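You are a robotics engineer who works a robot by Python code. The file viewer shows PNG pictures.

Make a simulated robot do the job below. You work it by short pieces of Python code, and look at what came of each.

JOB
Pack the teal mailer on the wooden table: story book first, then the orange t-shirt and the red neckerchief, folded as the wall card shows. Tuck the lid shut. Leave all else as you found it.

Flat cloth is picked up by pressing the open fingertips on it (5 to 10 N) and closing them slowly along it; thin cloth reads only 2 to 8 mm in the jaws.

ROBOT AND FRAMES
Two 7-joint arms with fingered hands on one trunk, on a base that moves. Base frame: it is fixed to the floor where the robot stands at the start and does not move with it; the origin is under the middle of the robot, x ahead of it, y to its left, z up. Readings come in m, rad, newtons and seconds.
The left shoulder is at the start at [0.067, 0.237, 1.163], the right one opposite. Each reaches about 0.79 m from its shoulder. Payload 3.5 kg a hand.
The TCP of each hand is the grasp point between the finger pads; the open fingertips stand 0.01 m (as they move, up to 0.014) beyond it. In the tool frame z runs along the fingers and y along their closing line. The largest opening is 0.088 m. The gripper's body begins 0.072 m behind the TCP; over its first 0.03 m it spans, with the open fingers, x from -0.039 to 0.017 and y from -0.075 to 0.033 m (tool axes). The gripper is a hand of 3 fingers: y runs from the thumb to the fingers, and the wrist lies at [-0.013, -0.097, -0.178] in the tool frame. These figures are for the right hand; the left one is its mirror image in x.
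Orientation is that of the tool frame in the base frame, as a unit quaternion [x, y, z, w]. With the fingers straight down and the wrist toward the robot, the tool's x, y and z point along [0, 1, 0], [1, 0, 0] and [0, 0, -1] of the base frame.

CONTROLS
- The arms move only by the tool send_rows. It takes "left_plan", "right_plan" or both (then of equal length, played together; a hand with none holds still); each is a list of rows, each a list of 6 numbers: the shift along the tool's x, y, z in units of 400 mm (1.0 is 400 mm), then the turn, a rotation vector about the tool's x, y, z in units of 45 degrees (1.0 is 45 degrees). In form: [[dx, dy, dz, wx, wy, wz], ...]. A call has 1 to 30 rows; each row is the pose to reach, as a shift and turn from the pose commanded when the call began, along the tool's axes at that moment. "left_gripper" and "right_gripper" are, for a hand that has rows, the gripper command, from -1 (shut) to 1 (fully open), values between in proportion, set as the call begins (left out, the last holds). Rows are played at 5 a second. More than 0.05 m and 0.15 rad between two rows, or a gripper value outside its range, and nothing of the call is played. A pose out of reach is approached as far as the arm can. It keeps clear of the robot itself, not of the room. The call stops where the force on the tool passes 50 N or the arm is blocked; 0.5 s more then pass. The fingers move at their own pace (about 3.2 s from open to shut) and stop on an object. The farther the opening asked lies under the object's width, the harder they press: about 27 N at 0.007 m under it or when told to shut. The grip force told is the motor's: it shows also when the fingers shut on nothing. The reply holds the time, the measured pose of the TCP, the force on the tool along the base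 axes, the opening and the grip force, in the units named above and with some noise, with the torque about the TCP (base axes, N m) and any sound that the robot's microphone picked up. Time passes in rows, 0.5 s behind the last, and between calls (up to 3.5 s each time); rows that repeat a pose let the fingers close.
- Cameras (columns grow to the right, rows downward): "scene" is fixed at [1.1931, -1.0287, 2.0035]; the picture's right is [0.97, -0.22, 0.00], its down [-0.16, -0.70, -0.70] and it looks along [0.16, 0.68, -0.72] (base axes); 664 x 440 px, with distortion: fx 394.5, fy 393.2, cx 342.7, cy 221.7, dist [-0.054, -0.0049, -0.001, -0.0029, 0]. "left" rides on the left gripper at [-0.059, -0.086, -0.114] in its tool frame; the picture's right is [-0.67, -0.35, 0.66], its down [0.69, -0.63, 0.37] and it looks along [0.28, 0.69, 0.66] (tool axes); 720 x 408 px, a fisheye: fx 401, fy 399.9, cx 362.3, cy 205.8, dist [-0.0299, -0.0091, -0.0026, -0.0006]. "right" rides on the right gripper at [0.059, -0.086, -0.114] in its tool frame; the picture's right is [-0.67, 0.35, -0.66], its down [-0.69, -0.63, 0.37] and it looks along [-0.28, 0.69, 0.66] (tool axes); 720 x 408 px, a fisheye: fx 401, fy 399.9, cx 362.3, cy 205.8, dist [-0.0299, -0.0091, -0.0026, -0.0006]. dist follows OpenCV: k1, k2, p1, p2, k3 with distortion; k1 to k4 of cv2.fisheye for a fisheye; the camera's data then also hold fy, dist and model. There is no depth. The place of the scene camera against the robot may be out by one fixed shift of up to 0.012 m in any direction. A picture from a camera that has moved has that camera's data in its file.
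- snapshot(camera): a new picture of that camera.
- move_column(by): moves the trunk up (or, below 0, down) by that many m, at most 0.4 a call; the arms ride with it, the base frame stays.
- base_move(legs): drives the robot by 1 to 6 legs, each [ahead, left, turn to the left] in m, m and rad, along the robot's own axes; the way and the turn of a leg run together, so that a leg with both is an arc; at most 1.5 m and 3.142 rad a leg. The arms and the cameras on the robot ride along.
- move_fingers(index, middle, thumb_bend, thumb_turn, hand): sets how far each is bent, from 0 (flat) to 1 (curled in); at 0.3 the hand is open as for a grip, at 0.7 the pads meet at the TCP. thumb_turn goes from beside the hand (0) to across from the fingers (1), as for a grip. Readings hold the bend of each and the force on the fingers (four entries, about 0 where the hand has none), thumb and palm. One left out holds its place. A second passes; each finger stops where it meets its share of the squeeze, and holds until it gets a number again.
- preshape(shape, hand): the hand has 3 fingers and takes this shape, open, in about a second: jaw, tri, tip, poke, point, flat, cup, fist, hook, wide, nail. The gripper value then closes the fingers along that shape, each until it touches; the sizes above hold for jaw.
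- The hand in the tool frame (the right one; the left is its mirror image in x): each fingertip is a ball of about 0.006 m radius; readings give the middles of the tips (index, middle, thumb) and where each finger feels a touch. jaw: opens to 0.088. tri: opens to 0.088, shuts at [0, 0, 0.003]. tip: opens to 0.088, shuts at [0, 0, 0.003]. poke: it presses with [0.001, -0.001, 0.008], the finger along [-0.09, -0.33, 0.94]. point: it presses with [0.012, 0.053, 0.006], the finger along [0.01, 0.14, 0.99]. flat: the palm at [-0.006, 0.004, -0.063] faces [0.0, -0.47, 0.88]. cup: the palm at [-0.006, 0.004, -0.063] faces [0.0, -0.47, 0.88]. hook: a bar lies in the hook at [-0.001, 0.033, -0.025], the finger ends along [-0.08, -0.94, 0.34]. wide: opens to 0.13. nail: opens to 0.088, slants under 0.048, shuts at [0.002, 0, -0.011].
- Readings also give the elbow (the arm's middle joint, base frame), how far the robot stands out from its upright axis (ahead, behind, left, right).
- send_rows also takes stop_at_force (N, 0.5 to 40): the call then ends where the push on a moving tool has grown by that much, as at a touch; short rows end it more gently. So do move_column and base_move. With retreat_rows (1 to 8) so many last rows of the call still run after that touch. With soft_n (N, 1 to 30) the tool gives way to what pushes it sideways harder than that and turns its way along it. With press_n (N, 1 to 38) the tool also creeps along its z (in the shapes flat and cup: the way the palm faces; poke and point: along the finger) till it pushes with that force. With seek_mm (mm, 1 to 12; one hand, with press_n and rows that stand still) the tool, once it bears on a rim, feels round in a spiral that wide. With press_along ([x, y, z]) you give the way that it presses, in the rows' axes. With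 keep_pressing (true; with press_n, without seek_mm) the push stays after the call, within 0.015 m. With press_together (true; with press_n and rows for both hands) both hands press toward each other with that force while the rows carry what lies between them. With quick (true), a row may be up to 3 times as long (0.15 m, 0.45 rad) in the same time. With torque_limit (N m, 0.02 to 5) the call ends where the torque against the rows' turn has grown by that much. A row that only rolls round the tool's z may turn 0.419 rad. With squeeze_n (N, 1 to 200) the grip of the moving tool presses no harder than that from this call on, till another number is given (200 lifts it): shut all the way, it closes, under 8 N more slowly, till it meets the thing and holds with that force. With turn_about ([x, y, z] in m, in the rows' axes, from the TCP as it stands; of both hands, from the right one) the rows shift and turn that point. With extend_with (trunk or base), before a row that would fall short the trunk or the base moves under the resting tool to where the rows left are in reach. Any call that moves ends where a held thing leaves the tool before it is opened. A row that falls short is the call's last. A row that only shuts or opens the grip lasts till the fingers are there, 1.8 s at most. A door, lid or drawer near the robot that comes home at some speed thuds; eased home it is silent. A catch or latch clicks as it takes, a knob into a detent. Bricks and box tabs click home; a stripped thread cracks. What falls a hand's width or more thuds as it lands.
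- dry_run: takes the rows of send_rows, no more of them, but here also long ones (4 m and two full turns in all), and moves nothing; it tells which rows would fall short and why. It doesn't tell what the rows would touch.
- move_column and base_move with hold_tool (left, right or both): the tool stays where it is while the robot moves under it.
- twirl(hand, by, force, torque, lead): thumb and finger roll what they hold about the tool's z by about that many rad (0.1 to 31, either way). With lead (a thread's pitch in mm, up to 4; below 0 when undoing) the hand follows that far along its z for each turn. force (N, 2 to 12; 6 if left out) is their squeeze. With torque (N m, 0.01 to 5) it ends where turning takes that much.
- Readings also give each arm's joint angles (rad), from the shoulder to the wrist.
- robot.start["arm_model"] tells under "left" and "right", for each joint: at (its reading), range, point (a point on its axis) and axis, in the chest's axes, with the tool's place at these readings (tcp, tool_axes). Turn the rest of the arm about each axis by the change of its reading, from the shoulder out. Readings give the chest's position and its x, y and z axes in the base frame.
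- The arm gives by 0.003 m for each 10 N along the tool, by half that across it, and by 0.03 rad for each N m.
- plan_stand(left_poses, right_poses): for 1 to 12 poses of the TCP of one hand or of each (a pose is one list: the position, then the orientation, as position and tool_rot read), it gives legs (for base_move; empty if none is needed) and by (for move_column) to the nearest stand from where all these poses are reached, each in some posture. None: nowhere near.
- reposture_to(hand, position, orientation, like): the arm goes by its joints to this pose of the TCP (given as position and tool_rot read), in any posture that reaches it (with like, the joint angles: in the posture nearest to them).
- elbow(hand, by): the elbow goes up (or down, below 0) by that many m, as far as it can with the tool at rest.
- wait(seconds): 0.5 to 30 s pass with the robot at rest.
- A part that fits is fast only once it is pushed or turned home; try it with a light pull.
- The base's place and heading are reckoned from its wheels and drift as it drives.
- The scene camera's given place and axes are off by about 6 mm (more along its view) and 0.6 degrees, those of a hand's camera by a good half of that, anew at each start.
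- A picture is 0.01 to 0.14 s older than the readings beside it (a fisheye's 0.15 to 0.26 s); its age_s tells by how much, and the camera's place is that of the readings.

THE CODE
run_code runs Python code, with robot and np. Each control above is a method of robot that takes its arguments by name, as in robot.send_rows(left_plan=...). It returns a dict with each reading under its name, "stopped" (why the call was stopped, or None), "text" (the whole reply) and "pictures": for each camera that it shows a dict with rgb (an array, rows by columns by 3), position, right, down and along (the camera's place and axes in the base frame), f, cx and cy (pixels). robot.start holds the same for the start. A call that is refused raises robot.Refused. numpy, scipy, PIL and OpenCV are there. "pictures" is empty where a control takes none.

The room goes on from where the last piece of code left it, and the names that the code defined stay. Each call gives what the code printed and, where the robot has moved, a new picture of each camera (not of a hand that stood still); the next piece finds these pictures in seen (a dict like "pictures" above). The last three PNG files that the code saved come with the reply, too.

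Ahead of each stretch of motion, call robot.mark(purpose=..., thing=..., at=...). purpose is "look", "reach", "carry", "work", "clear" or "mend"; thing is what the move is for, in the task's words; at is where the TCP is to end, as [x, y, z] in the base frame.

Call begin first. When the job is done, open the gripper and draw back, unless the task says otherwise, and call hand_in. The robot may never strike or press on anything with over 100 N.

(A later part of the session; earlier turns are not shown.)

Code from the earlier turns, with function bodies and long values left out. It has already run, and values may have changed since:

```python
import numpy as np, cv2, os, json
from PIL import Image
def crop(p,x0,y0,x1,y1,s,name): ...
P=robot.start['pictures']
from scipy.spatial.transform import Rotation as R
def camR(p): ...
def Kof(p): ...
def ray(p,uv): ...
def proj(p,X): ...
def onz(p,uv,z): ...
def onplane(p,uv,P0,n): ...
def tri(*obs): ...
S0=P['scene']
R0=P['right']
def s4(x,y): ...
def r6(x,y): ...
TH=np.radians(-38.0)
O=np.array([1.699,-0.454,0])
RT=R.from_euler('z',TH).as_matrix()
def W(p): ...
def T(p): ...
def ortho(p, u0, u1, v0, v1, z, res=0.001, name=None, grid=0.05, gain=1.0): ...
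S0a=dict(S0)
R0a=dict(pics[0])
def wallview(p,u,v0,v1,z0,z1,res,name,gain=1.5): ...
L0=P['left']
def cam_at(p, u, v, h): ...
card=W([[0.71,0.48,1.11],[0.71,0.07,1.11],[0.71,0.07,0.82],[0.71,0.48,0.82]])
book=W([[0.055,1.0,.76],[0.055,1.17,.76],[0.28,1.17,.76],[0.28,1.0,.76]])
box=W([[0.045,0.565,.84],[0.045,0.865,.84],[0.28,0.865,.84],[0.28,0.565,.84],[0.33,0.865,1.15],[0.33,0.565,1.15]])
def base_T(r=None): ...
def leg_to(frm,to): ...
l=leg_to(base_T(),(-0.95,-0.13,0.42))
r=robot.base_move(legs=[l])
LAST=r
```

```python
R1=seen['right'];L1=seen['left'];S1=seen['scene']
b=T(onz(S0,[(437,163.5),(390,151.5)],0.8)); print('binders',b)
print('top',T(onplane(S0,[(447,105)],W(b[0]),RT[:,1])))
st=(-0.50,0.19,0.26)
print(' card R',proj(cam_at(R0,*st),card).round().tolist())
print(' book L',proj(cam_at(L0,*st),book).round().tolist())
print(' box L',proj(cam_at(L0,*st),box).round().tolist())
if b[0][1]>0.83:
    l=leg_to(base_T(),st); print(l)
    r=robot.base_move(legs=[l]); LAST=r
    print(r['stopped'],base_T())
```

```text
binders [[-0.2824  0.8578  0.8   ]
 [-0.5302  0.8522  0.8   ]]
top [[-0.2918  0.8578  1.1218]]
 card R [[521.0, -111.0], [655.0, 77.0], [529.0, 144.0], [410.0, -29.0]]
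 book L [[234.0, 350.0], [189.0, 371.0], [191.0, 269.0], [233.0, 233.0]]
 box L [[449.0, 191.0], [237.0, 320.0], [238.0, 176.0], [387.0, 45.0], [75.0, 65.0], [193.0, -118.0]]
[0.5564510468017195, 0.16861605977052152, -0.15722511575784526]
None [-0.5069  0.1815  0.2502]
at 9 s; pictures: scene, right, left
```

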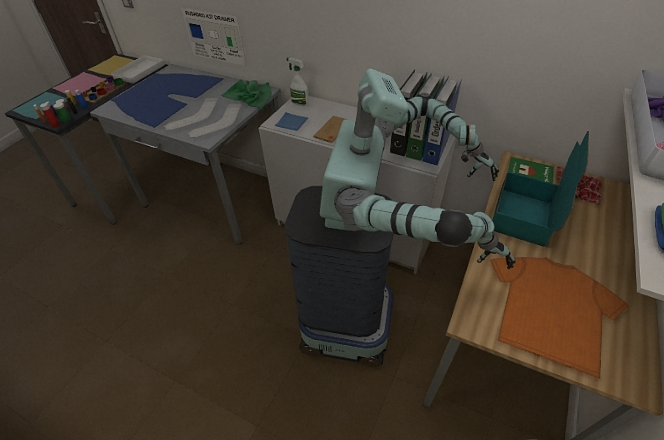

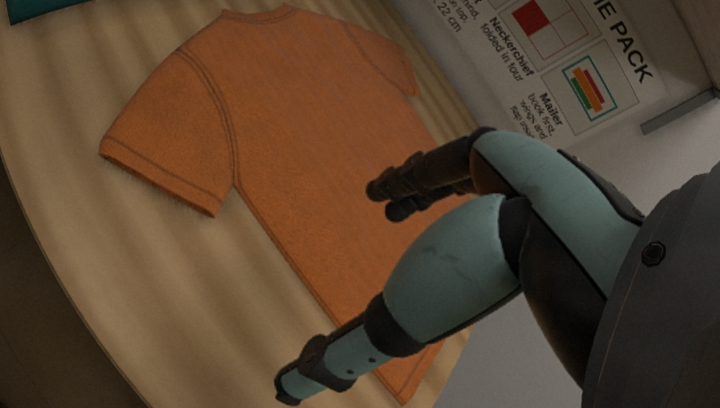

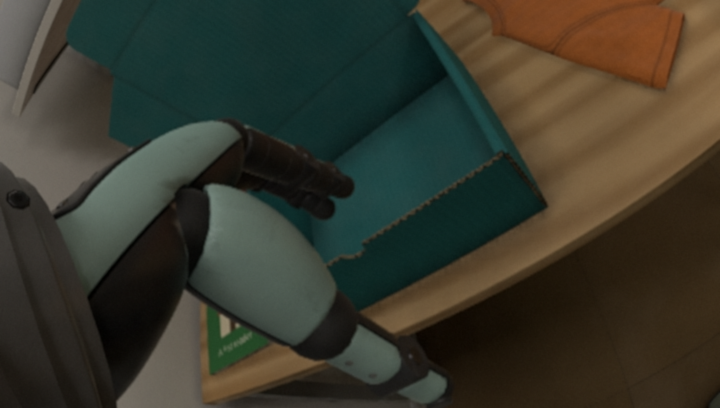

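```python
def snap(cam,n=5):
    ps=[robot.snapshot(camera=cam)['pictures'][cam] for i in range(n)]
    q=dict(ps[-1]); q['rgb']=np.mean([p['rgb'] for p in ps],0).round().astype(np.uint8); return q
R2=snap('right');L2=snap('left');S2=snap('scene')
def gam(im,g=0.7): return (255*(np.asarray(im)/255.)**g).astype(np.uint8)
def show(p,name,box=None,s=2,g=0.7,pts=None,lines=None):
    im=gam(p['rgb'],g); h,w=im.shape[:2]; x0,y0,x1,y1=box or (0,0,w,h)
    im=cv2.resize(im[y0:y1,x0:x1],None,fx=s,fy=s,interpolation=cv2.INTER_CUBIC)
    f=lambda q:(int(round((q[0]-x0+0.5)*s-0.5)),int(round((q[1]-y0+0.5)*s-0.5)))
    if pts is not None:
        for i,q in enumerate(proj(p,W(pts))):
            if q[0]>-5e3: cv2.circle(im,f(q),3,(255,255,0),1); cv2.putText(im,str(i),(f(q)[0]+4,f(q)[1]-4),0,0.4,(255,255,0),1)
    if lines is not None:
        for a,b in lines:
            qs=proj(p,W(np.linspace(a,b,20)))
            for q0,q1 in zip(qs[:-1],qs[1:]):
                if q0[0]>-5e3 and q1[0]>-5e3: cv2.line(im,f(q0),f(q1),(255,255,0),1)
    Image.fromarray(im).save(name)
show(L2,'a.png')
wallview(R2,0.72,-0.05,0.6,0.72,1.2,0.0006,'b.png')
show(L1,'c.png',(130,0,420,140),4)
```

```text
at 9 s; pictures: a.png, b.png, c.png
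```

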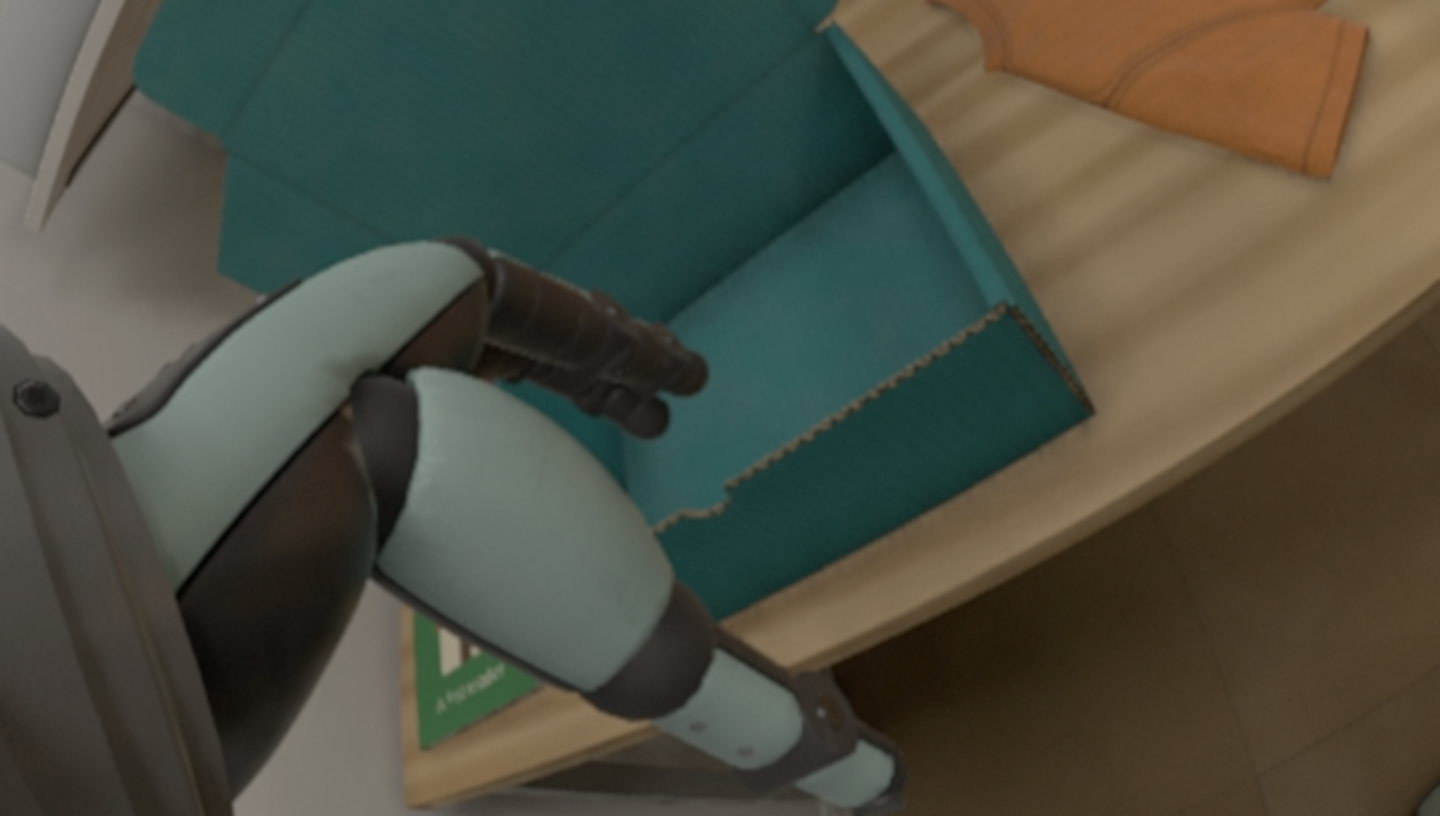

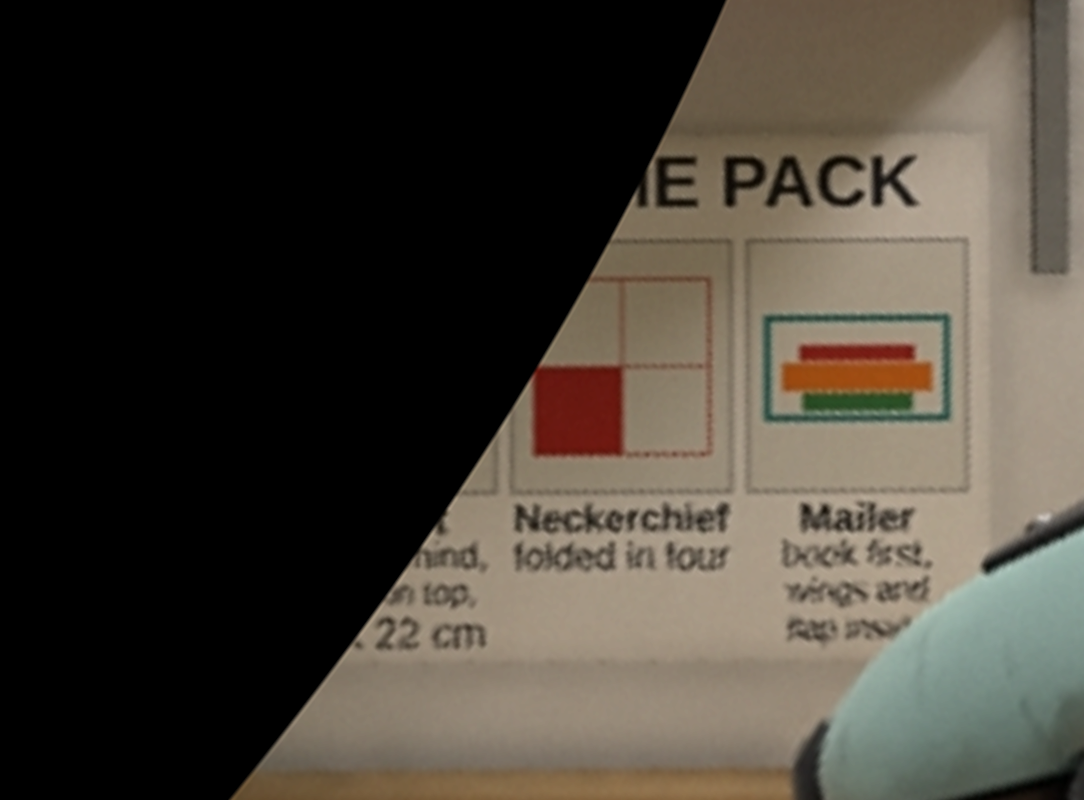

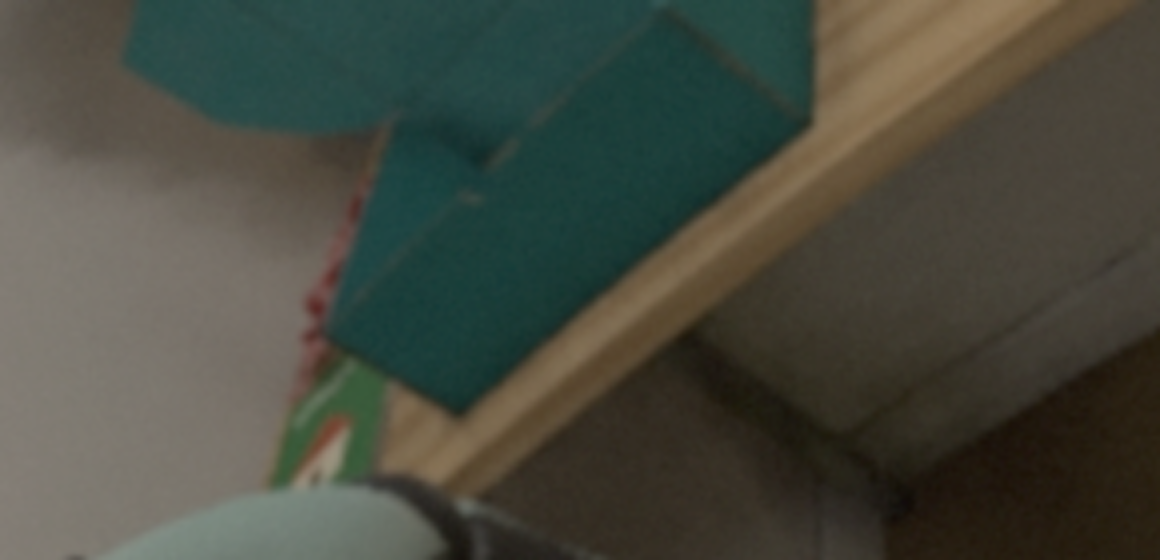

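```python
def z2(x,y,s=2,x0=0,y0=0): return (x0+(x+0.5)/s-0.5,y0+(y+0.5)/s-0.5)
l1=lambda x,y:(L1,z2(x,y,4,130,0)); l2=lambda x,y:(L2,z2(x,y)); s8=lambda x,y:(S0,z2(x,y,8,480,120))
def tt(n,*o):
    X,e=tri(*o); print(n,T(X),[q.tolist() for q in e]); return T(X)
tt('nrb',l1(810,122),l2(1093,411));tt('nrb',s8(80,875),l2(1093,411))
tt('nrt',l1(665,8),l2(1010,305));tt('nrt',s8(130,738),l2(1010,305))
tt('nlt',l1(328,335),s8(220,420))
tt('rlt',l1(395,115),s8(635,525))
tt('rrt',l2(828,25),s8(570,868))
tt('wing',l1(125,65),l2(218,270),s8(778,170))
tt('lid l',l2(225,150),s8(800,205))
tt('flap l',l2(135,75),s8(868,88))
tt('book nl',l2(421,748),s8(245,295))
tt('table nl',l2(408,803),s8(190,248))
tt('sleeve',l2(1330,178),(R2,(99,150)));tt('sleeve',l2(1368,28),(R2,(216,216)));tt('collar',l2(986,68),(R2,(222,10)))
print(T(onz(L2,[z2(1093,411),z2(895,152),z2(421,748),z2(408,803),z2(1430,280),z2(800,668)],0.75)))
print(T(onz(L1,[z2(810,122,4,130),z2(460,415,4,130)],0.75)))
print(T(onz(R2,[(99,150),(216,216),(222,10),(293,5),(402,406),(417,95),(400,44),(2,155),(145,405)],0.752)))
ortho(R2,-0.05,0.72,-0.05,0.65,0.752,0.0008,'a.png',gain=1.4)
show(R2,'b.png',(190,0,330,60),8)
```

```text
nrb [0.0132 0.4933 0.7749] [[0.6, -1.0], [-1.3, 2.4]]
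nrb [0.024  0.4979 0.799 ] [[-5.0, 1.5], [-19.2, -15.4]]
nrt [0.0131 0.4936 0.8724] [[0.7, -1.4], [-1.8, 4.0]]
nrt [0.0246 0.5001 0.8924] [[-5.0, 2.6], [-28.6, -17.0]]
nlt [0.0477 0.8213 0.8684] [[-5.6, 0.6], [-0.2, 3.0]]
rlt [0.2749 0.8159 0.8763] [[-5.0, 0.4], [-0.4, 3.2]]
rrt [0.2485 0.5054 0.8849] [[-17.7, -5.3], [-3.7, 3.8]]
wing [0.2811 0.9042 1.0547] [[-2.9, 0.8], [-5.7, 1.0], [0.2, 4.2]]
lid l [0.2779 0.8072 1.0971] [[-9.8, 2.7], [0.3, 3.5]]
flap l [0.2787 0.7893 1.1797] [[-8.2, 2.9], [0.6, 3.0]]
book nl [0.0571 1.1891 0.7104] [[-7.4, 2.3], [0.0, 3.1]]
table nl [0.017  1.2955 0.6704] [[-5.5, 2.7], [0.5, 2.6]]
sleeve [0.0551 0.3246 0.7605] [[-0.6, -0.6], [-0.8, 0.9]]
sleeve [0.113  0.2322 0.7635] [[-0.2, -0.2], [-0.3, 0.3]]
collar [0.2601 0.4354 0.761 ] [[1.6, 1.7], [2.0, -1.7]]
[[ 0.0274  0.4933  0.75  ]
 [ 0.2628  0.5194  0.75  ]
 [ 0.0342  1.085   0.75  ]
 [-0.0125  1.1158  0.75  ]
 [-0.0151  0.3124  0.75  ]
 [-0.0209  0.6851  0.75  ]]
[[0.0637 0.5191 0.75  ]
 [0.0636 0.8251 0.75  ]]
[[ 0.0591  0.3287  0.752 ]
 [ 0.12    0.2334  0.752 ]
 [ 0.2654  0.4405  0.752 ]
 [ 0.3898  0.4345  0.752 ]
 [ 0.1546 -0.0198  0.752 ]
 [ 0.5321  0.2387  0.752 ]
 [ 0.5938  0.3334  0.752 ]
 [-0.0201  0.3636  0.752 ]
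 [-0.0218  0.1545  0.752 ]]
at 9 s; pictures: a.png, b.png
```

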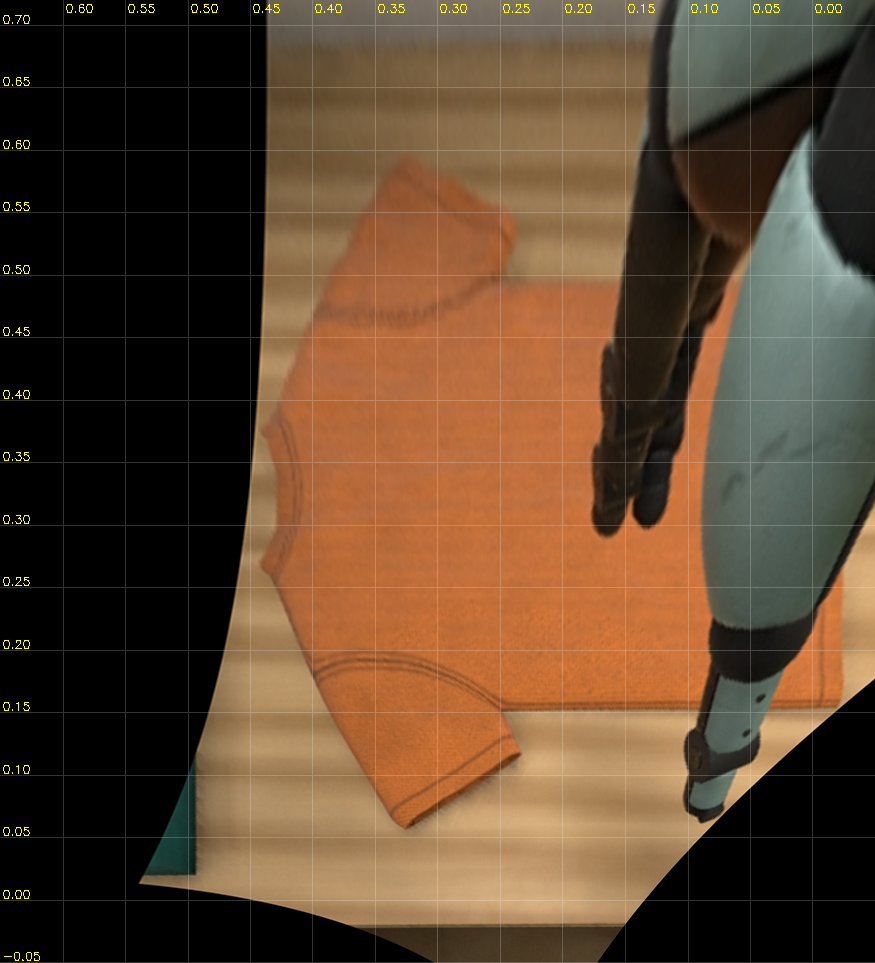

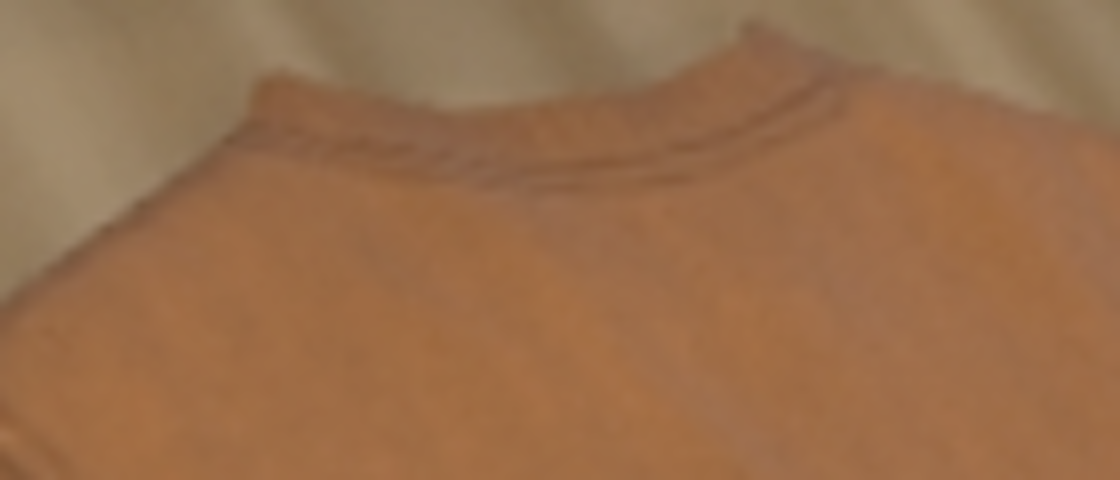

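```python
# everything from now on in the table frame; pictures are converted when taken
O_s,TH_s=O.copy(),TH
def toT(p,O_=None,TH_=None):
    O_=O if O_ is None else O_; TH_=TH if TH_ is None else TH_
    Rt=R.from_euler('z',TH_).as_matrix(); q=dict(p); q['position']=(np.array(p['position'])-O_)@Rt
    for k in ('right','down','along'): q[k]=np.array(p[k])@Rt
    return q
def reframe(du,dv,dth=0.0,about=(0,0)):
    # the true table point 'about' was seen at about+(du,dv), table turned by dth
    global O,TH,RT
    X=W([about[0]+du,about[1]+dv,0]); TH=TH+dth; RT=R.from_euler('z',TH).as_matrix(); O=X-RT@np.array([about[0],about[1],0])
def snap(cam,n=4):
    ps=[robot.snapshot(camera=cam)['pictures'][cam] for i in range(n)]
    q=dict(ps[-1]); q['rgb']=np.mean([p['rgb'] for p in ps],0).round().astype(np.uint8); q['raw']={k:q[k] for k in ('position','right','down','along')}
    if cam=='scene':
        q.update({k:SC[k] for k in ('position','right','down','along')}); return q
    return toT(q)
SC=toT(S0a,O_s,TH_s)
def remap(p,X,shape,gain=1.0,g=0.75):
    uv=proj(p,X).astype(np.float32)
    im=cv2.remap(p['rgb'],uv[:,0].reshape(shape),uv[:,1].reshape(shape),cv2.INTER_CUBIC)
    return gam(np.clip(im.astype(float)*gain,0,255),g)
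def ortho(p,u0,u1,v0,v1,z,res=0.001,name=None,grid=0.05,gain=1.0):
    us=np.arange(u1,u0,-res); vs=np.arange(v1,v0,-res)
    U,V=np.meshgrid(us,vs,indexing='ij')
    im=remap(p,np.c_[U.ravel(),V.ravel(),np.full(U.size,z)],U.shape,gain)
    if grid:
        ov=im.copy(); gu=np.arange(np.ceil(u0/grid)*grid,u1,grid); gv=np.arange(np.ceil(v0/grid)*grid,v1,grid)
        for u in gu: y=int(round((u1-u)/res)); cv2.line(ov,(0,y),(im.shape[1],y),(255,255,255),1)
        for v in gv: x=int(round((v1-v)/res)); cv2.line(ov,(x,0),(x,im.shape[0]),(255,255,255),1)
        im=cv2.addWeighted(im,0.78,ov,0.22,0)
        for u in gu: y=int(round((u1-u)/res)); cv2.putText(im,'%.2f'%u,(2,y-2),0,0.4,(255,255,0),1)
        for v in gv: x=int(round((v1-v)/res)); cv2.putText(im,'%.2f'%v,(x+2,12),0,0.4,(255,255,0),1)
    if name: Image.fromarray(im).save(name)
    return im
def wallview(p,u,v0,v1,z0,z1,res,name,gain=1.2):
    zs=np.arange(z1,z0,-res); vs=np.arange(v1,v0,-res)
    Z,V=np.meshgrid(zs,vs,indexing='ij')
    im=remap(p,np.c_[np.full(Z.size,u),V.ravel(),Z.ravel()],Z.shape,gain); Image.fromarray(im).save(name); return im
def show(p,name,box=None,s=2,g=0.7,pts=None,lines=None):
    im=gam(p['rgb'],g); h,w=im.shape[:2]; x0,y0,x1,y1=box or (0,0,w,h)
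    im=cv2.resize(im[y0:y1,x0:x1],None,fx=s,fy=s,interpolation=cv2.INTER_CUBIC)
    f=lambda q:(int(round((q[0]-x0+0.5)*s-0.5)),int(round((q[1]-y0+0.5)*s-0.5)))
    if pts is not None:
        for i,q in enumerate(proj(p,pts)):
            if q[0]>-5e3: cv2.circle(im,f(q),3,(255,255,0),1); cv2.putText(im,str(i),(f(q)[0]+4,f(q)[1]-4),0,0.4,(255,255,0),1)
    if lines is not None:
        for a,b in lines:
            qs=proj(p,np.linspace(a,b,20))
            for q0,q1 in zip(qs[:-1],qs[1:]):
                if q0[0]>-5e3 and q1[0]>-5e3: cv2.line(im,f(q0),f(q1),(255,255,0),1)
    if name: Image.fromarray(im).save(name)
    return im
reframe(-0.021,-0.066,0.0)
R2t=toT(R2);L2t=toT(L2)
print('base',base_T())
def tt(n,*o):
    X,e=tri(*o); print(n,X,[q.tolist() for q in e]); return X
l2=lambda x,y:(L2t,z2(x,y)); s8=lambda x,y:(SC,z2(x,y,8,480,120))
tt('nrb',s8(80,875),l2(1093,411));tt('nrt',s8(130,738),l2(1010,305));tt('rrt',l2(828,25),s8(570,868))
tt('wing',l2(218,270),s8(778,170));tt('lid l',l2(225,150),s8(800,205));tt('flap l',l2(135,75),s8(868,88));tt('book nl',l2(421,748),s8(245,295))
# poses in table frame
def pose(h,r=None):
    r=r or LAST; return T(r[h+'_position']), R.from_matrix(RT.T)*R.from_quat(r[h+'_tool_rot'])
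DOWN=R.from_matrix(np.array([[0,1,0],[1,0,0],[0,0,-1]],float).T)
def ori(yaw=0,pitch=0,roll=0,spin=0):
    # pitch: fingers tip forward (away from wrist); roll: fingers tip to the left; spin about tool z
    return R.from_euler('z',yaw,degrees=True)*R.from_euler('x',roll,degrees=True)*R.from_euler('y',-pitch,degrees=True)*DOWN*R.from_euler('z',spin,degrees=True)
def row(p0,R0,p,Rr): return np.r_[R0.inv().apply(np.array(p)-p0)/0.4,(R0.inv()*Rr).as_rotvec()/(np.pi/4)].tolist()
p0,r0=pose('right'); b=base_T(); Rb=R.from_euler('z',b[2])
for d in (0.65,0.72,0.78,0.85,0.92):
    X=Rb.apply([d,-0.237,0.755])+[b[0],b[1],0]
    rr=robot.dry_run(right_plan=[row(p0,r0,X,ori(np.degrees(b[2])))]); print(d,rr['text'][:600])
```

```text
base [-0.4859  0.2475  0.2502]
nrb [0.0445 0.5588 0.7582] [[-0.1, 0.0], [-0.2, -0.2]]
nrt [0.043  0.5583 0.8631] [[-0.0, 0.0], [-0.1, -0.0]]
rrt [0.2668 0.5596 0.8651] [[1.8, 0.6], [0.4, -0.4]]
wing [0.2808 0.9431 1.0505] [[-0.9, 0.3], [0.0, 0.3]]
lid l [0.2798 0.8481 1.0875] [[-0.8, 0.2], [0.0, 0.3]]
flap l [0.2813 0.8328 1.1676] [[-0.8, 0.3], [0.1, 0.3]]
book nl [0.0497 1.1366 0.7606] [[-1.3, 0.4], [0.0, 0.5]]
0.65 every row is in reach
right fingertips at the last pose, as now bent (base frame): [[1.957, -0.492, 0.755], [1.952, -0.505, 0.754], [1.864, -0.457, 0.756]]
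0.72 right hand would fall short: row 1 (row 1: joint 7 at its end (1 is at the shoulder); short by 0.015 m and 0.0 rad; the last pose is in reach with the trunk moved by -0.1 m; with extend_with the robot looks for a place from which the rows are in reach)
right fingertips at the last pose, as now bent (base frame): [[2.021, -0.52, 0.755], [2.016, -0.533, 0.754], [1.928, -0.485, 0.756]]
0.78 right hand would fall short: row 1 (row 1: joint 7 at its end (1 is at the shoulder); short by 0.074 m and 0.0 rad; the last pose is in reach with the trunk moved by -0.2 m; with extend_with the robot looks for a place from which the rows are in reach)
right fingertips at the last pose, as now bent (base frame): [[2.076, -0.544, 0.755], [2.071, -0.557, 0.754], [1.983, -0.509, 0.756]]
0.85 right hand would fall short: row 1 (row 1: joint 7 at its end (1 is at the shoulder); short by 0.142 m and 0.0 rad; the last pose is in reach with the trunk moved by -0.2 m; with extend_with the robot looks for a place from which the rows are in reach)
right fingertips at the last pose, as now bent (base frame): [[2.14, -0.572, 0.755], [2.135, -0.585, 0.754], [2.047, -0.537, 0.756]]
0.92 right hand would fall short: row 1 (row 1: joint 7 at its end (1 is at the shoulder); short by 0.208 m and 0.0 rad; no clear posture reaches the last pose from here; it does with the base 0.2 m ahead and 0.0 to the left and the trunk moved by -0.15; with extend_with the robot looks for a place from which the rows are in reach)
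right fingertips at the last pose, as now bent (base frame): [[2.204, -0.6, 0.755], [2.2, -0.613, 0.754], [2.112, -0.565, 0.756]]
at 9 s; pictures: scene
```

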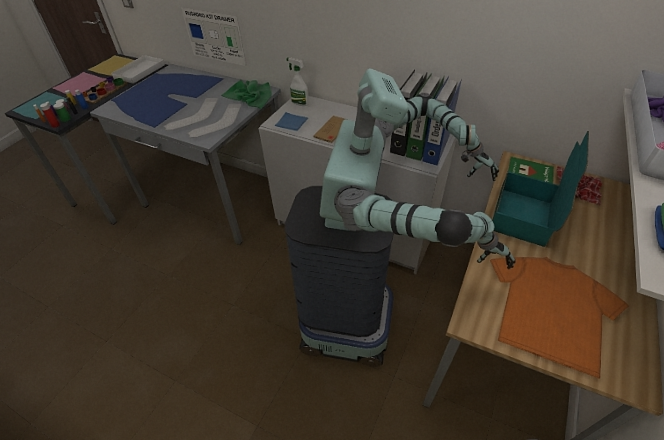

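```python
S2=snap('scene'); b=base_T(); Rb=R.from_euler('z',b[2])
def rect(x0,x1,y0,y1,z,f=lambda p:np.array(p)):
    c=[f([x0,y0,z]),f([x1,y0,z]),f([x1,y1,z]),f([x0,y1,z])]; return [(c[i],c[(i+1)%4]) for i in range(4)]
fb=lambda p:Rb.apply(p)+[b[0],b[1],0]
show(S2,'a.png',(250,50,530,390),4,0.55,lines=rect(-0.25,0.25,-0.25,0.25,0.0,fb)+rect(-0.25,0.25,-0.25,0.25,0.2,fb)+rect(-0.2,0.2,-0.2,0.2,0.95,fb),pts=[T(LAST['left_elbow']),T(LAST['right_elbow']),T(LAST['left_position']),T(LAST['right_position']),T(LAST['chest position'])])
```

```text
at 9 s; pictures: a.png
```

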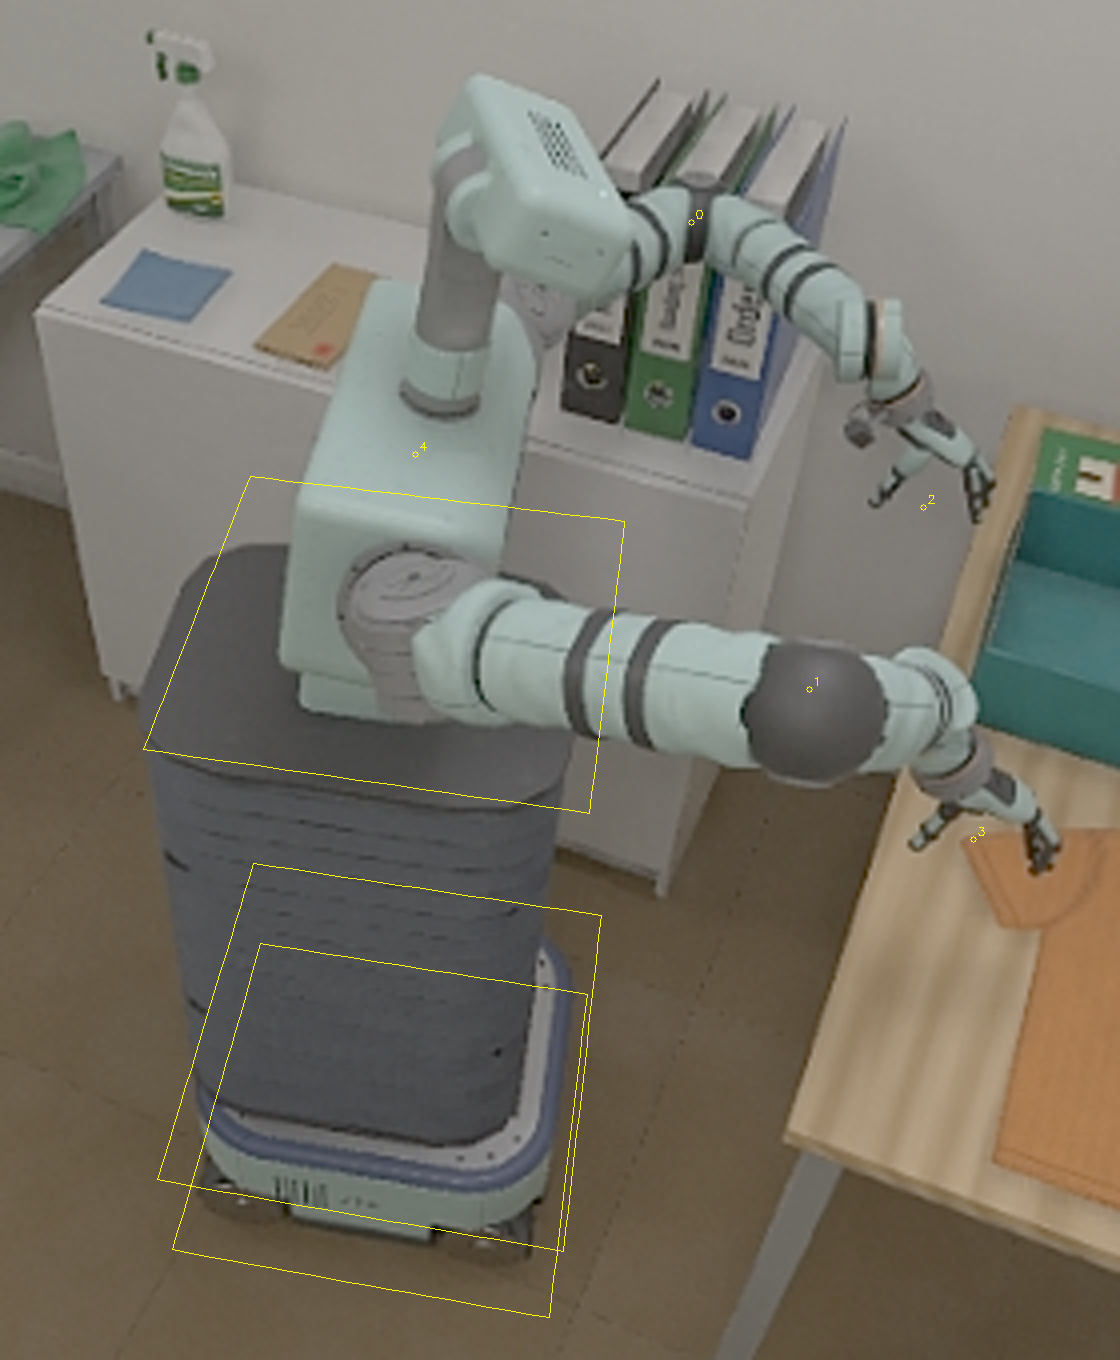

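```python
AM=robot.start['arm_model']
def fk(h,q):
    m=AM[h]; Rm=np.eye(3); t=np.zeros(3); pts=[]; axs=[]
    for i in range(7):
        a=np.array(m['axis'][i]); a=a/np.linalg.norm(a); p=np.array(m['point'][i])
        pts.append(Rm@p+t); axs.append(Rm@a)
        Ri=R.from_rotvec(a*(q[i]-m['at'][i])).as_matrix()
        t=Rm@(p-Ri@p)+t; Rm=Rm@Ri
    return Rm@np.array(m['tcp'])+t, Rm@np.array(m['tool_axes']).T, np.array(pts), np.array(axs)
def chest_T(r=None):
    r=r or LAST; return T(r['chest position']), RT.T@np.array(r['chest axes']).T
def chest_at(u,v,h,dz=0,pitch=0.131,dx=0.0123):
    Rb=R.from_euler('z',h); return Rb.apply([dx,0,1.159+dz])+[u,v,0], (Rb*R.from_euler('y',pitch)).as_matrix()
def ik(h,ch,p,Rr,q0,it=60,center=0.0):
    cp,cR=ch; pt=cR.T@(np.array(p)-cp); Rt=cR.T@Rr.as_matrix(); q=np.array(q0,float); rg=np.array(AM[h]['range'])
    for k in range(it):
        x,M,pts,axs=fk(h,q); e=np.r_[pt-x,0.25*R.from_matrix(Rt@M.T).as_rotvec()]
        if np.linalg.norm(e)<3e-4: break
        J=np.r_[np.cross(axs,x-pts).T,0.25*axs.T]
        dq=J.T@np.linalg.solve(J@J.T+4e-4*np.eye(6),e); n=np.abs(dq).max()
        q=np.clip(q+dq*min(1,0.3/n),rg[:,0]+0.03,rg[:,1]-0.03)
    x,M,pts,axs=fk(h,q)
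    return q,np.linalg.norm(pt-x),np.linalg.norm(R.from_matrix(Rt@M.T).as_rotvec()),pts@cR.T+cp
from scipy.spatial.transform import Slerp
def follow(h,ch,way,q0,n=8,quiet=False):
    q=np.array(q0); x,M,_,_=fk(h,q); p0=ch[1]@x+ch[0]; r0=R.from_matrix(ch[1]@M)
    for p,r in way:
        sl=Slerp([0,1],R.concatenate([r0,r])); worst=0
        for s in np.linspace(0,1,n+1)[1:]:
            q,e,er,pts=ik(h,ch,p0+(np.array(p)-p0)*s,sl(s),q); worst=max(worst,e+0.2*er)
        if not quiet: print(np.round(p,3),'q',q.round(2),'err %.3f'%worst,'elb',pts[3].round(2),'wr',pts[5].round(2))
        p0,r0=np.array(p,float),r
    return q
ch=chest_T(); x,M,pts,_=fk('left',LAST['left_joint angles']); print(ch[1]@x+ch[0],pose('left')[0])
ch=chest_at(-0.25,0.51,0)
qL=LAST['left_joint angles']
for sg in (1,-1):
    print('spin',sg)
    way=[([0.15,0.85,0.98],ori(0,10,0,60*sg)),([0.12,0.97,0.92],ori(10,20,0,120*sg)),([0.135,1.05,0.76],ori(20,30,0,180*sg)),([0.025,0.99,0.76],ori(20,30,0,180*sg)),
     ([-0.07,0.93,0.80],ori(25,55,0,180*sg)),([-0.03,0.95,0.755],ori(25,65,0,180*sg)),([0.0,0.93,1.0],ori(0,65,0,180*sg)),([0.12,0.75,1.02],ori(-65,55,0,180*sg)),([0.12,0.75,0.85],ori(-65,55,0,180*sg)),([0.12,0.80,0.79],ori(-65,25,0,180*sg))]
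    follow('left',ch,way,qL)
```

```text
[-0.0637  0.6078  0.9824] [-0.0608  0.6087  0.9793]
spin 1
[0.15 0.85 0.98] q [ 0.46  1.98 -0.63  2.13  2.54 -0.59 -0.93] err 0.000 elb [-0.16  1.03  1.27] wr [0.08 0.94 1.15]
[0.12 0.97 0.92] q [ 0.45  1.88 -0.77  1.75  2.79 -1.22 -1.91] err 0.000 elb [-0.16  1.04  1.23] wr [0.1  1.05 1.11]
[0.135 1.05  0.76 ] q [ 0.49  1.44 -0.87  1.46  1.95 -1.36 -2.32] err 0.000 elb [-0.11  1.04  1.11] wr [0.13 1.04 0.96]
[0.025 0.99  0.76 ] q [ 0.22  1.69 -0.89  1.98  1.71 -1.02 -2.09] err 0.000 elb [-0.16  1.05  1.17] wr [0.02 0.98 0.96]
[-0.07  0.93  0.8 ] q [-0.33  1.85 -0.83  2.48  0.26 -0.99 -0.78] err 0.042 elb [-0.19  1.05  1.21] wr [-0.14  0.9   0.97]
[-0.03   0.95   0.755] q [-0.33  1.56 -0.77  2.33  0.14 -1.06 -0.87] err 0.024 elb [-0.23  1.05  1.14] wr [-0.13  0.89  0.92]
[0.   0.93 1.  ] q [ 0.48  2.54 -1.3   2.48 -0.56 -0.07 -0.6 ] err 0.136 elb [-0.23  0.95  1.38] wr [-0.09  0.97  1.13]
[0.12 0.75 1.02] q [-0.19  2.27  0.23  2.31 -1.18  0.86 -0.72] err 0.104 elb [-0.13  0.98  1.34] wr [0.07 0.83 1.2 ]
[0.12 0.75 0.85] q [-1.07  2.54  0.5   2.16 -1.71  0.25 -0.08] err 0.000 elb [-0.02  0.94  1.28] wr [0.07 0.83 1.03]
[0.12 0.8  0.79] q [-1.12  2.54  0.67  1.97 -1.81  0.83 -0.19] err 0.131 elb [-0.01  0.94  1.27] wr [0.13 0.83 1.05]
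spin -1
[0.15 0.85 0.98] q [ 1.17  1.57 -1.12  2.48  1.66 -2.18  2.97] err 0.022 elb [-0.07  1.02  1.2 ] wr [0.06 0.77 1.15]
[0.12 0.97 0.92] q [ 2.22  1.58 -2.54  2.15  1.76 -1.57  2.97] err 0.178 elb [-0.07  1.    1.3 ] wr [0.11 0.87 1.12]
[0.135 1.05  0.76 ] q [ 2.01  1.31 -2.54  1.72  2.63 -0.45  2.97] err 0.427 elb [0.   0.96 1.28] wr [0.2  0.92 1.08]
[0.025 0.99  0.76 ] q [ 1.63  1.68 -2.54  2.01  1.62 -0.58  2.97] err 0.878 elb [-0.1   1.03  1.23] wr [0.02 0.97 0.97]
[-0.07  0.93  0.8 ] q [ 2.36  2.54 -2.54  2.48  1.34 -2.01  2.97] err 0.555 elb [-0.3   1.02  1.14] wr [-0.03  0.91  1.12]
[-0.03   0.95   0.755] q [ 2.61  2.54 -2.54  2.48  1.37 -2.4   2.97] err 0.703 elb [-0.26  1.02  1.12] wr [-0.01  0.9   1.16]
[0.   0.93 1.  ] q [ 0.41  2.54 -1.27  2.48  2.09  0.12  2.96] err 0.628 elb [-0.22  0.95  1.38] wr [-0.09  0.97  1.13]
[0.12 0.75 1.02] q [-0.19  2.28  0.22  2.31  2.42 -0.85  2.86] err 0.098 elb [-0.13  0.98  1.34] wr [0.07 0.83 1.2 ]
[0.12 0.75 0.85] q [-0.99  2.54  0.38  2.16  1.68 -0.12  2.97] err 0.029 elb [-0.02  0.94  1.29] wr [0.07 0.85 1.03]
[0.12 0.8  0.79] q [-1.12  2.54  0.58  1.98  1.74 -0.76  2.97] err 0.117 elb [-0.01  0.94  1.27] wr [0.11 0.84 1.04]
at 9 s; pictures: none, as the robot has not moved
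```

```python
r=robot.move_column(by=0.10); LAST=r
print(r['stopped'],r['chest position'],r['chest axes'],pose('left')[0],T(r['left_elbow']),r['left_joint angles'],r['stands out'])
def restand(p,rr,st):
    # pose as the arm would have to take it now, if the robot stood at st
    b=base_T(); Rd=R.from_euler('z',b[2]-st[2])
    return Rd.apply(np.array(p)-[st[0],st[1],0])+[b[0],b[1],0], Rd*rr
def dry(h,way,st=None,sub=1):
    p0,r0=pose(h); rows=[]
    for p,rr in way:
        if st is not None: p,rr=restand(p,rr,st)
        rows.append(row(p0,r0,p,rr))
    try:
        o=robot.dry_run(**{h+'_plan':rows}); print(o['text'][:900])
    except robot.Refused as e: print('refused',e)
ST=(-0.25,0.50,0)
way=[([0.14,0.88,1.03],ori(0,10,0,60)),([0.12,0.97,0.92],ori(10,20,0,120)),([0.135,1.05,0.76],ori(20,30,0,180)),([0.025,0.99,0.76],ori(20,30,0,180)),
     ([-0.07,0.93,0.80],ori(25,55,0,180)),([-0.03,0.95,0.755],ori(25,65,0,180)),([0.0,0.95,0.95],ori(10,70,0,180)),([0.12,0.78,1.0],ori(-65,70,0,180)),([0.12,0.75,0.85],ori(-65,55,0,180)),([0.12,0.80,0.79],ori(-65,25,0,180))]
dry('left',way,ST)
```

```text
None [1.395, 0.0085, 1.2606] [[0.9157, -0.3995, -0.0423], [0.3999, 0.9166, -0.0005], [0.039, -0.0165, 0.9991]] [-0.0602  0.6083  1.078 ] [-0.3934  0.7638  1.243 ] [1.037, 1.208, -0.909, 1.997, 1.396, -1.52, 1.489] [0.6, 0.24, 0.54, 0.44]
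every row is in reach
left fingertips at the last pose, as now bent (base frame): [[1.872, 0.173, 0.771], [1.858, 0.173, 0.77], [1.869, 0.083, 0.814]]
at 11 s; pictures: scene, right, left
```

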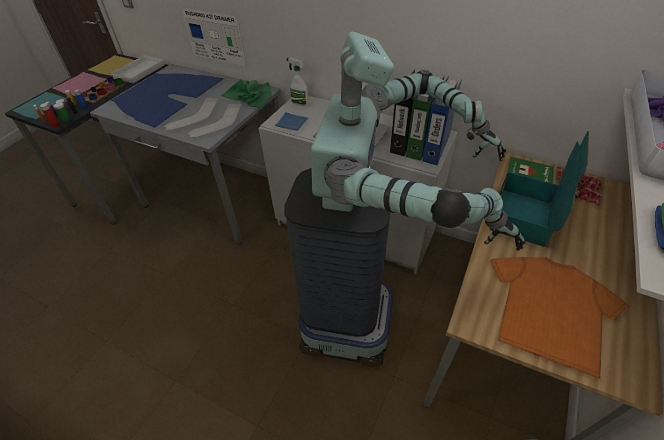

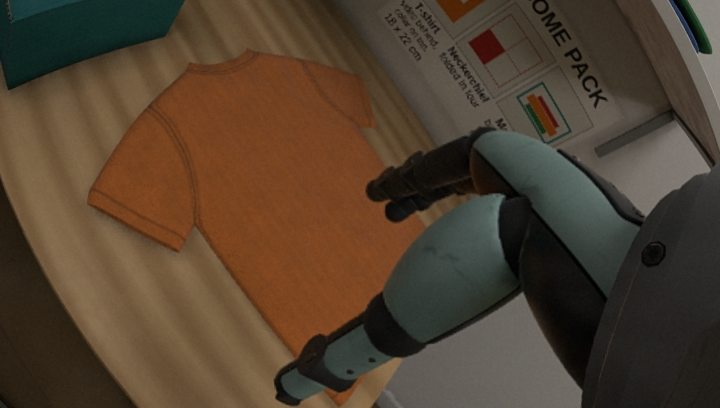

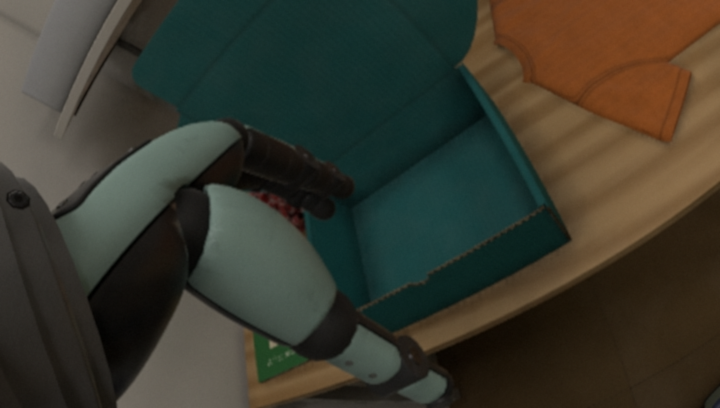

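```python
L3=snap('left');R3=snap('right')
show(L3,'a.png',(100,0,620,330),3)
wallview(R3,0.72,0.0,0.6,0.75,1.15,0.0006,'b.png')
ortho(R3,-0.05,0.72,-0.02,0.75,0.752,0.0008,'c.png',gain=1.1)
```

```text
at 11 s; pictures: a.png, b.png, c.png
```

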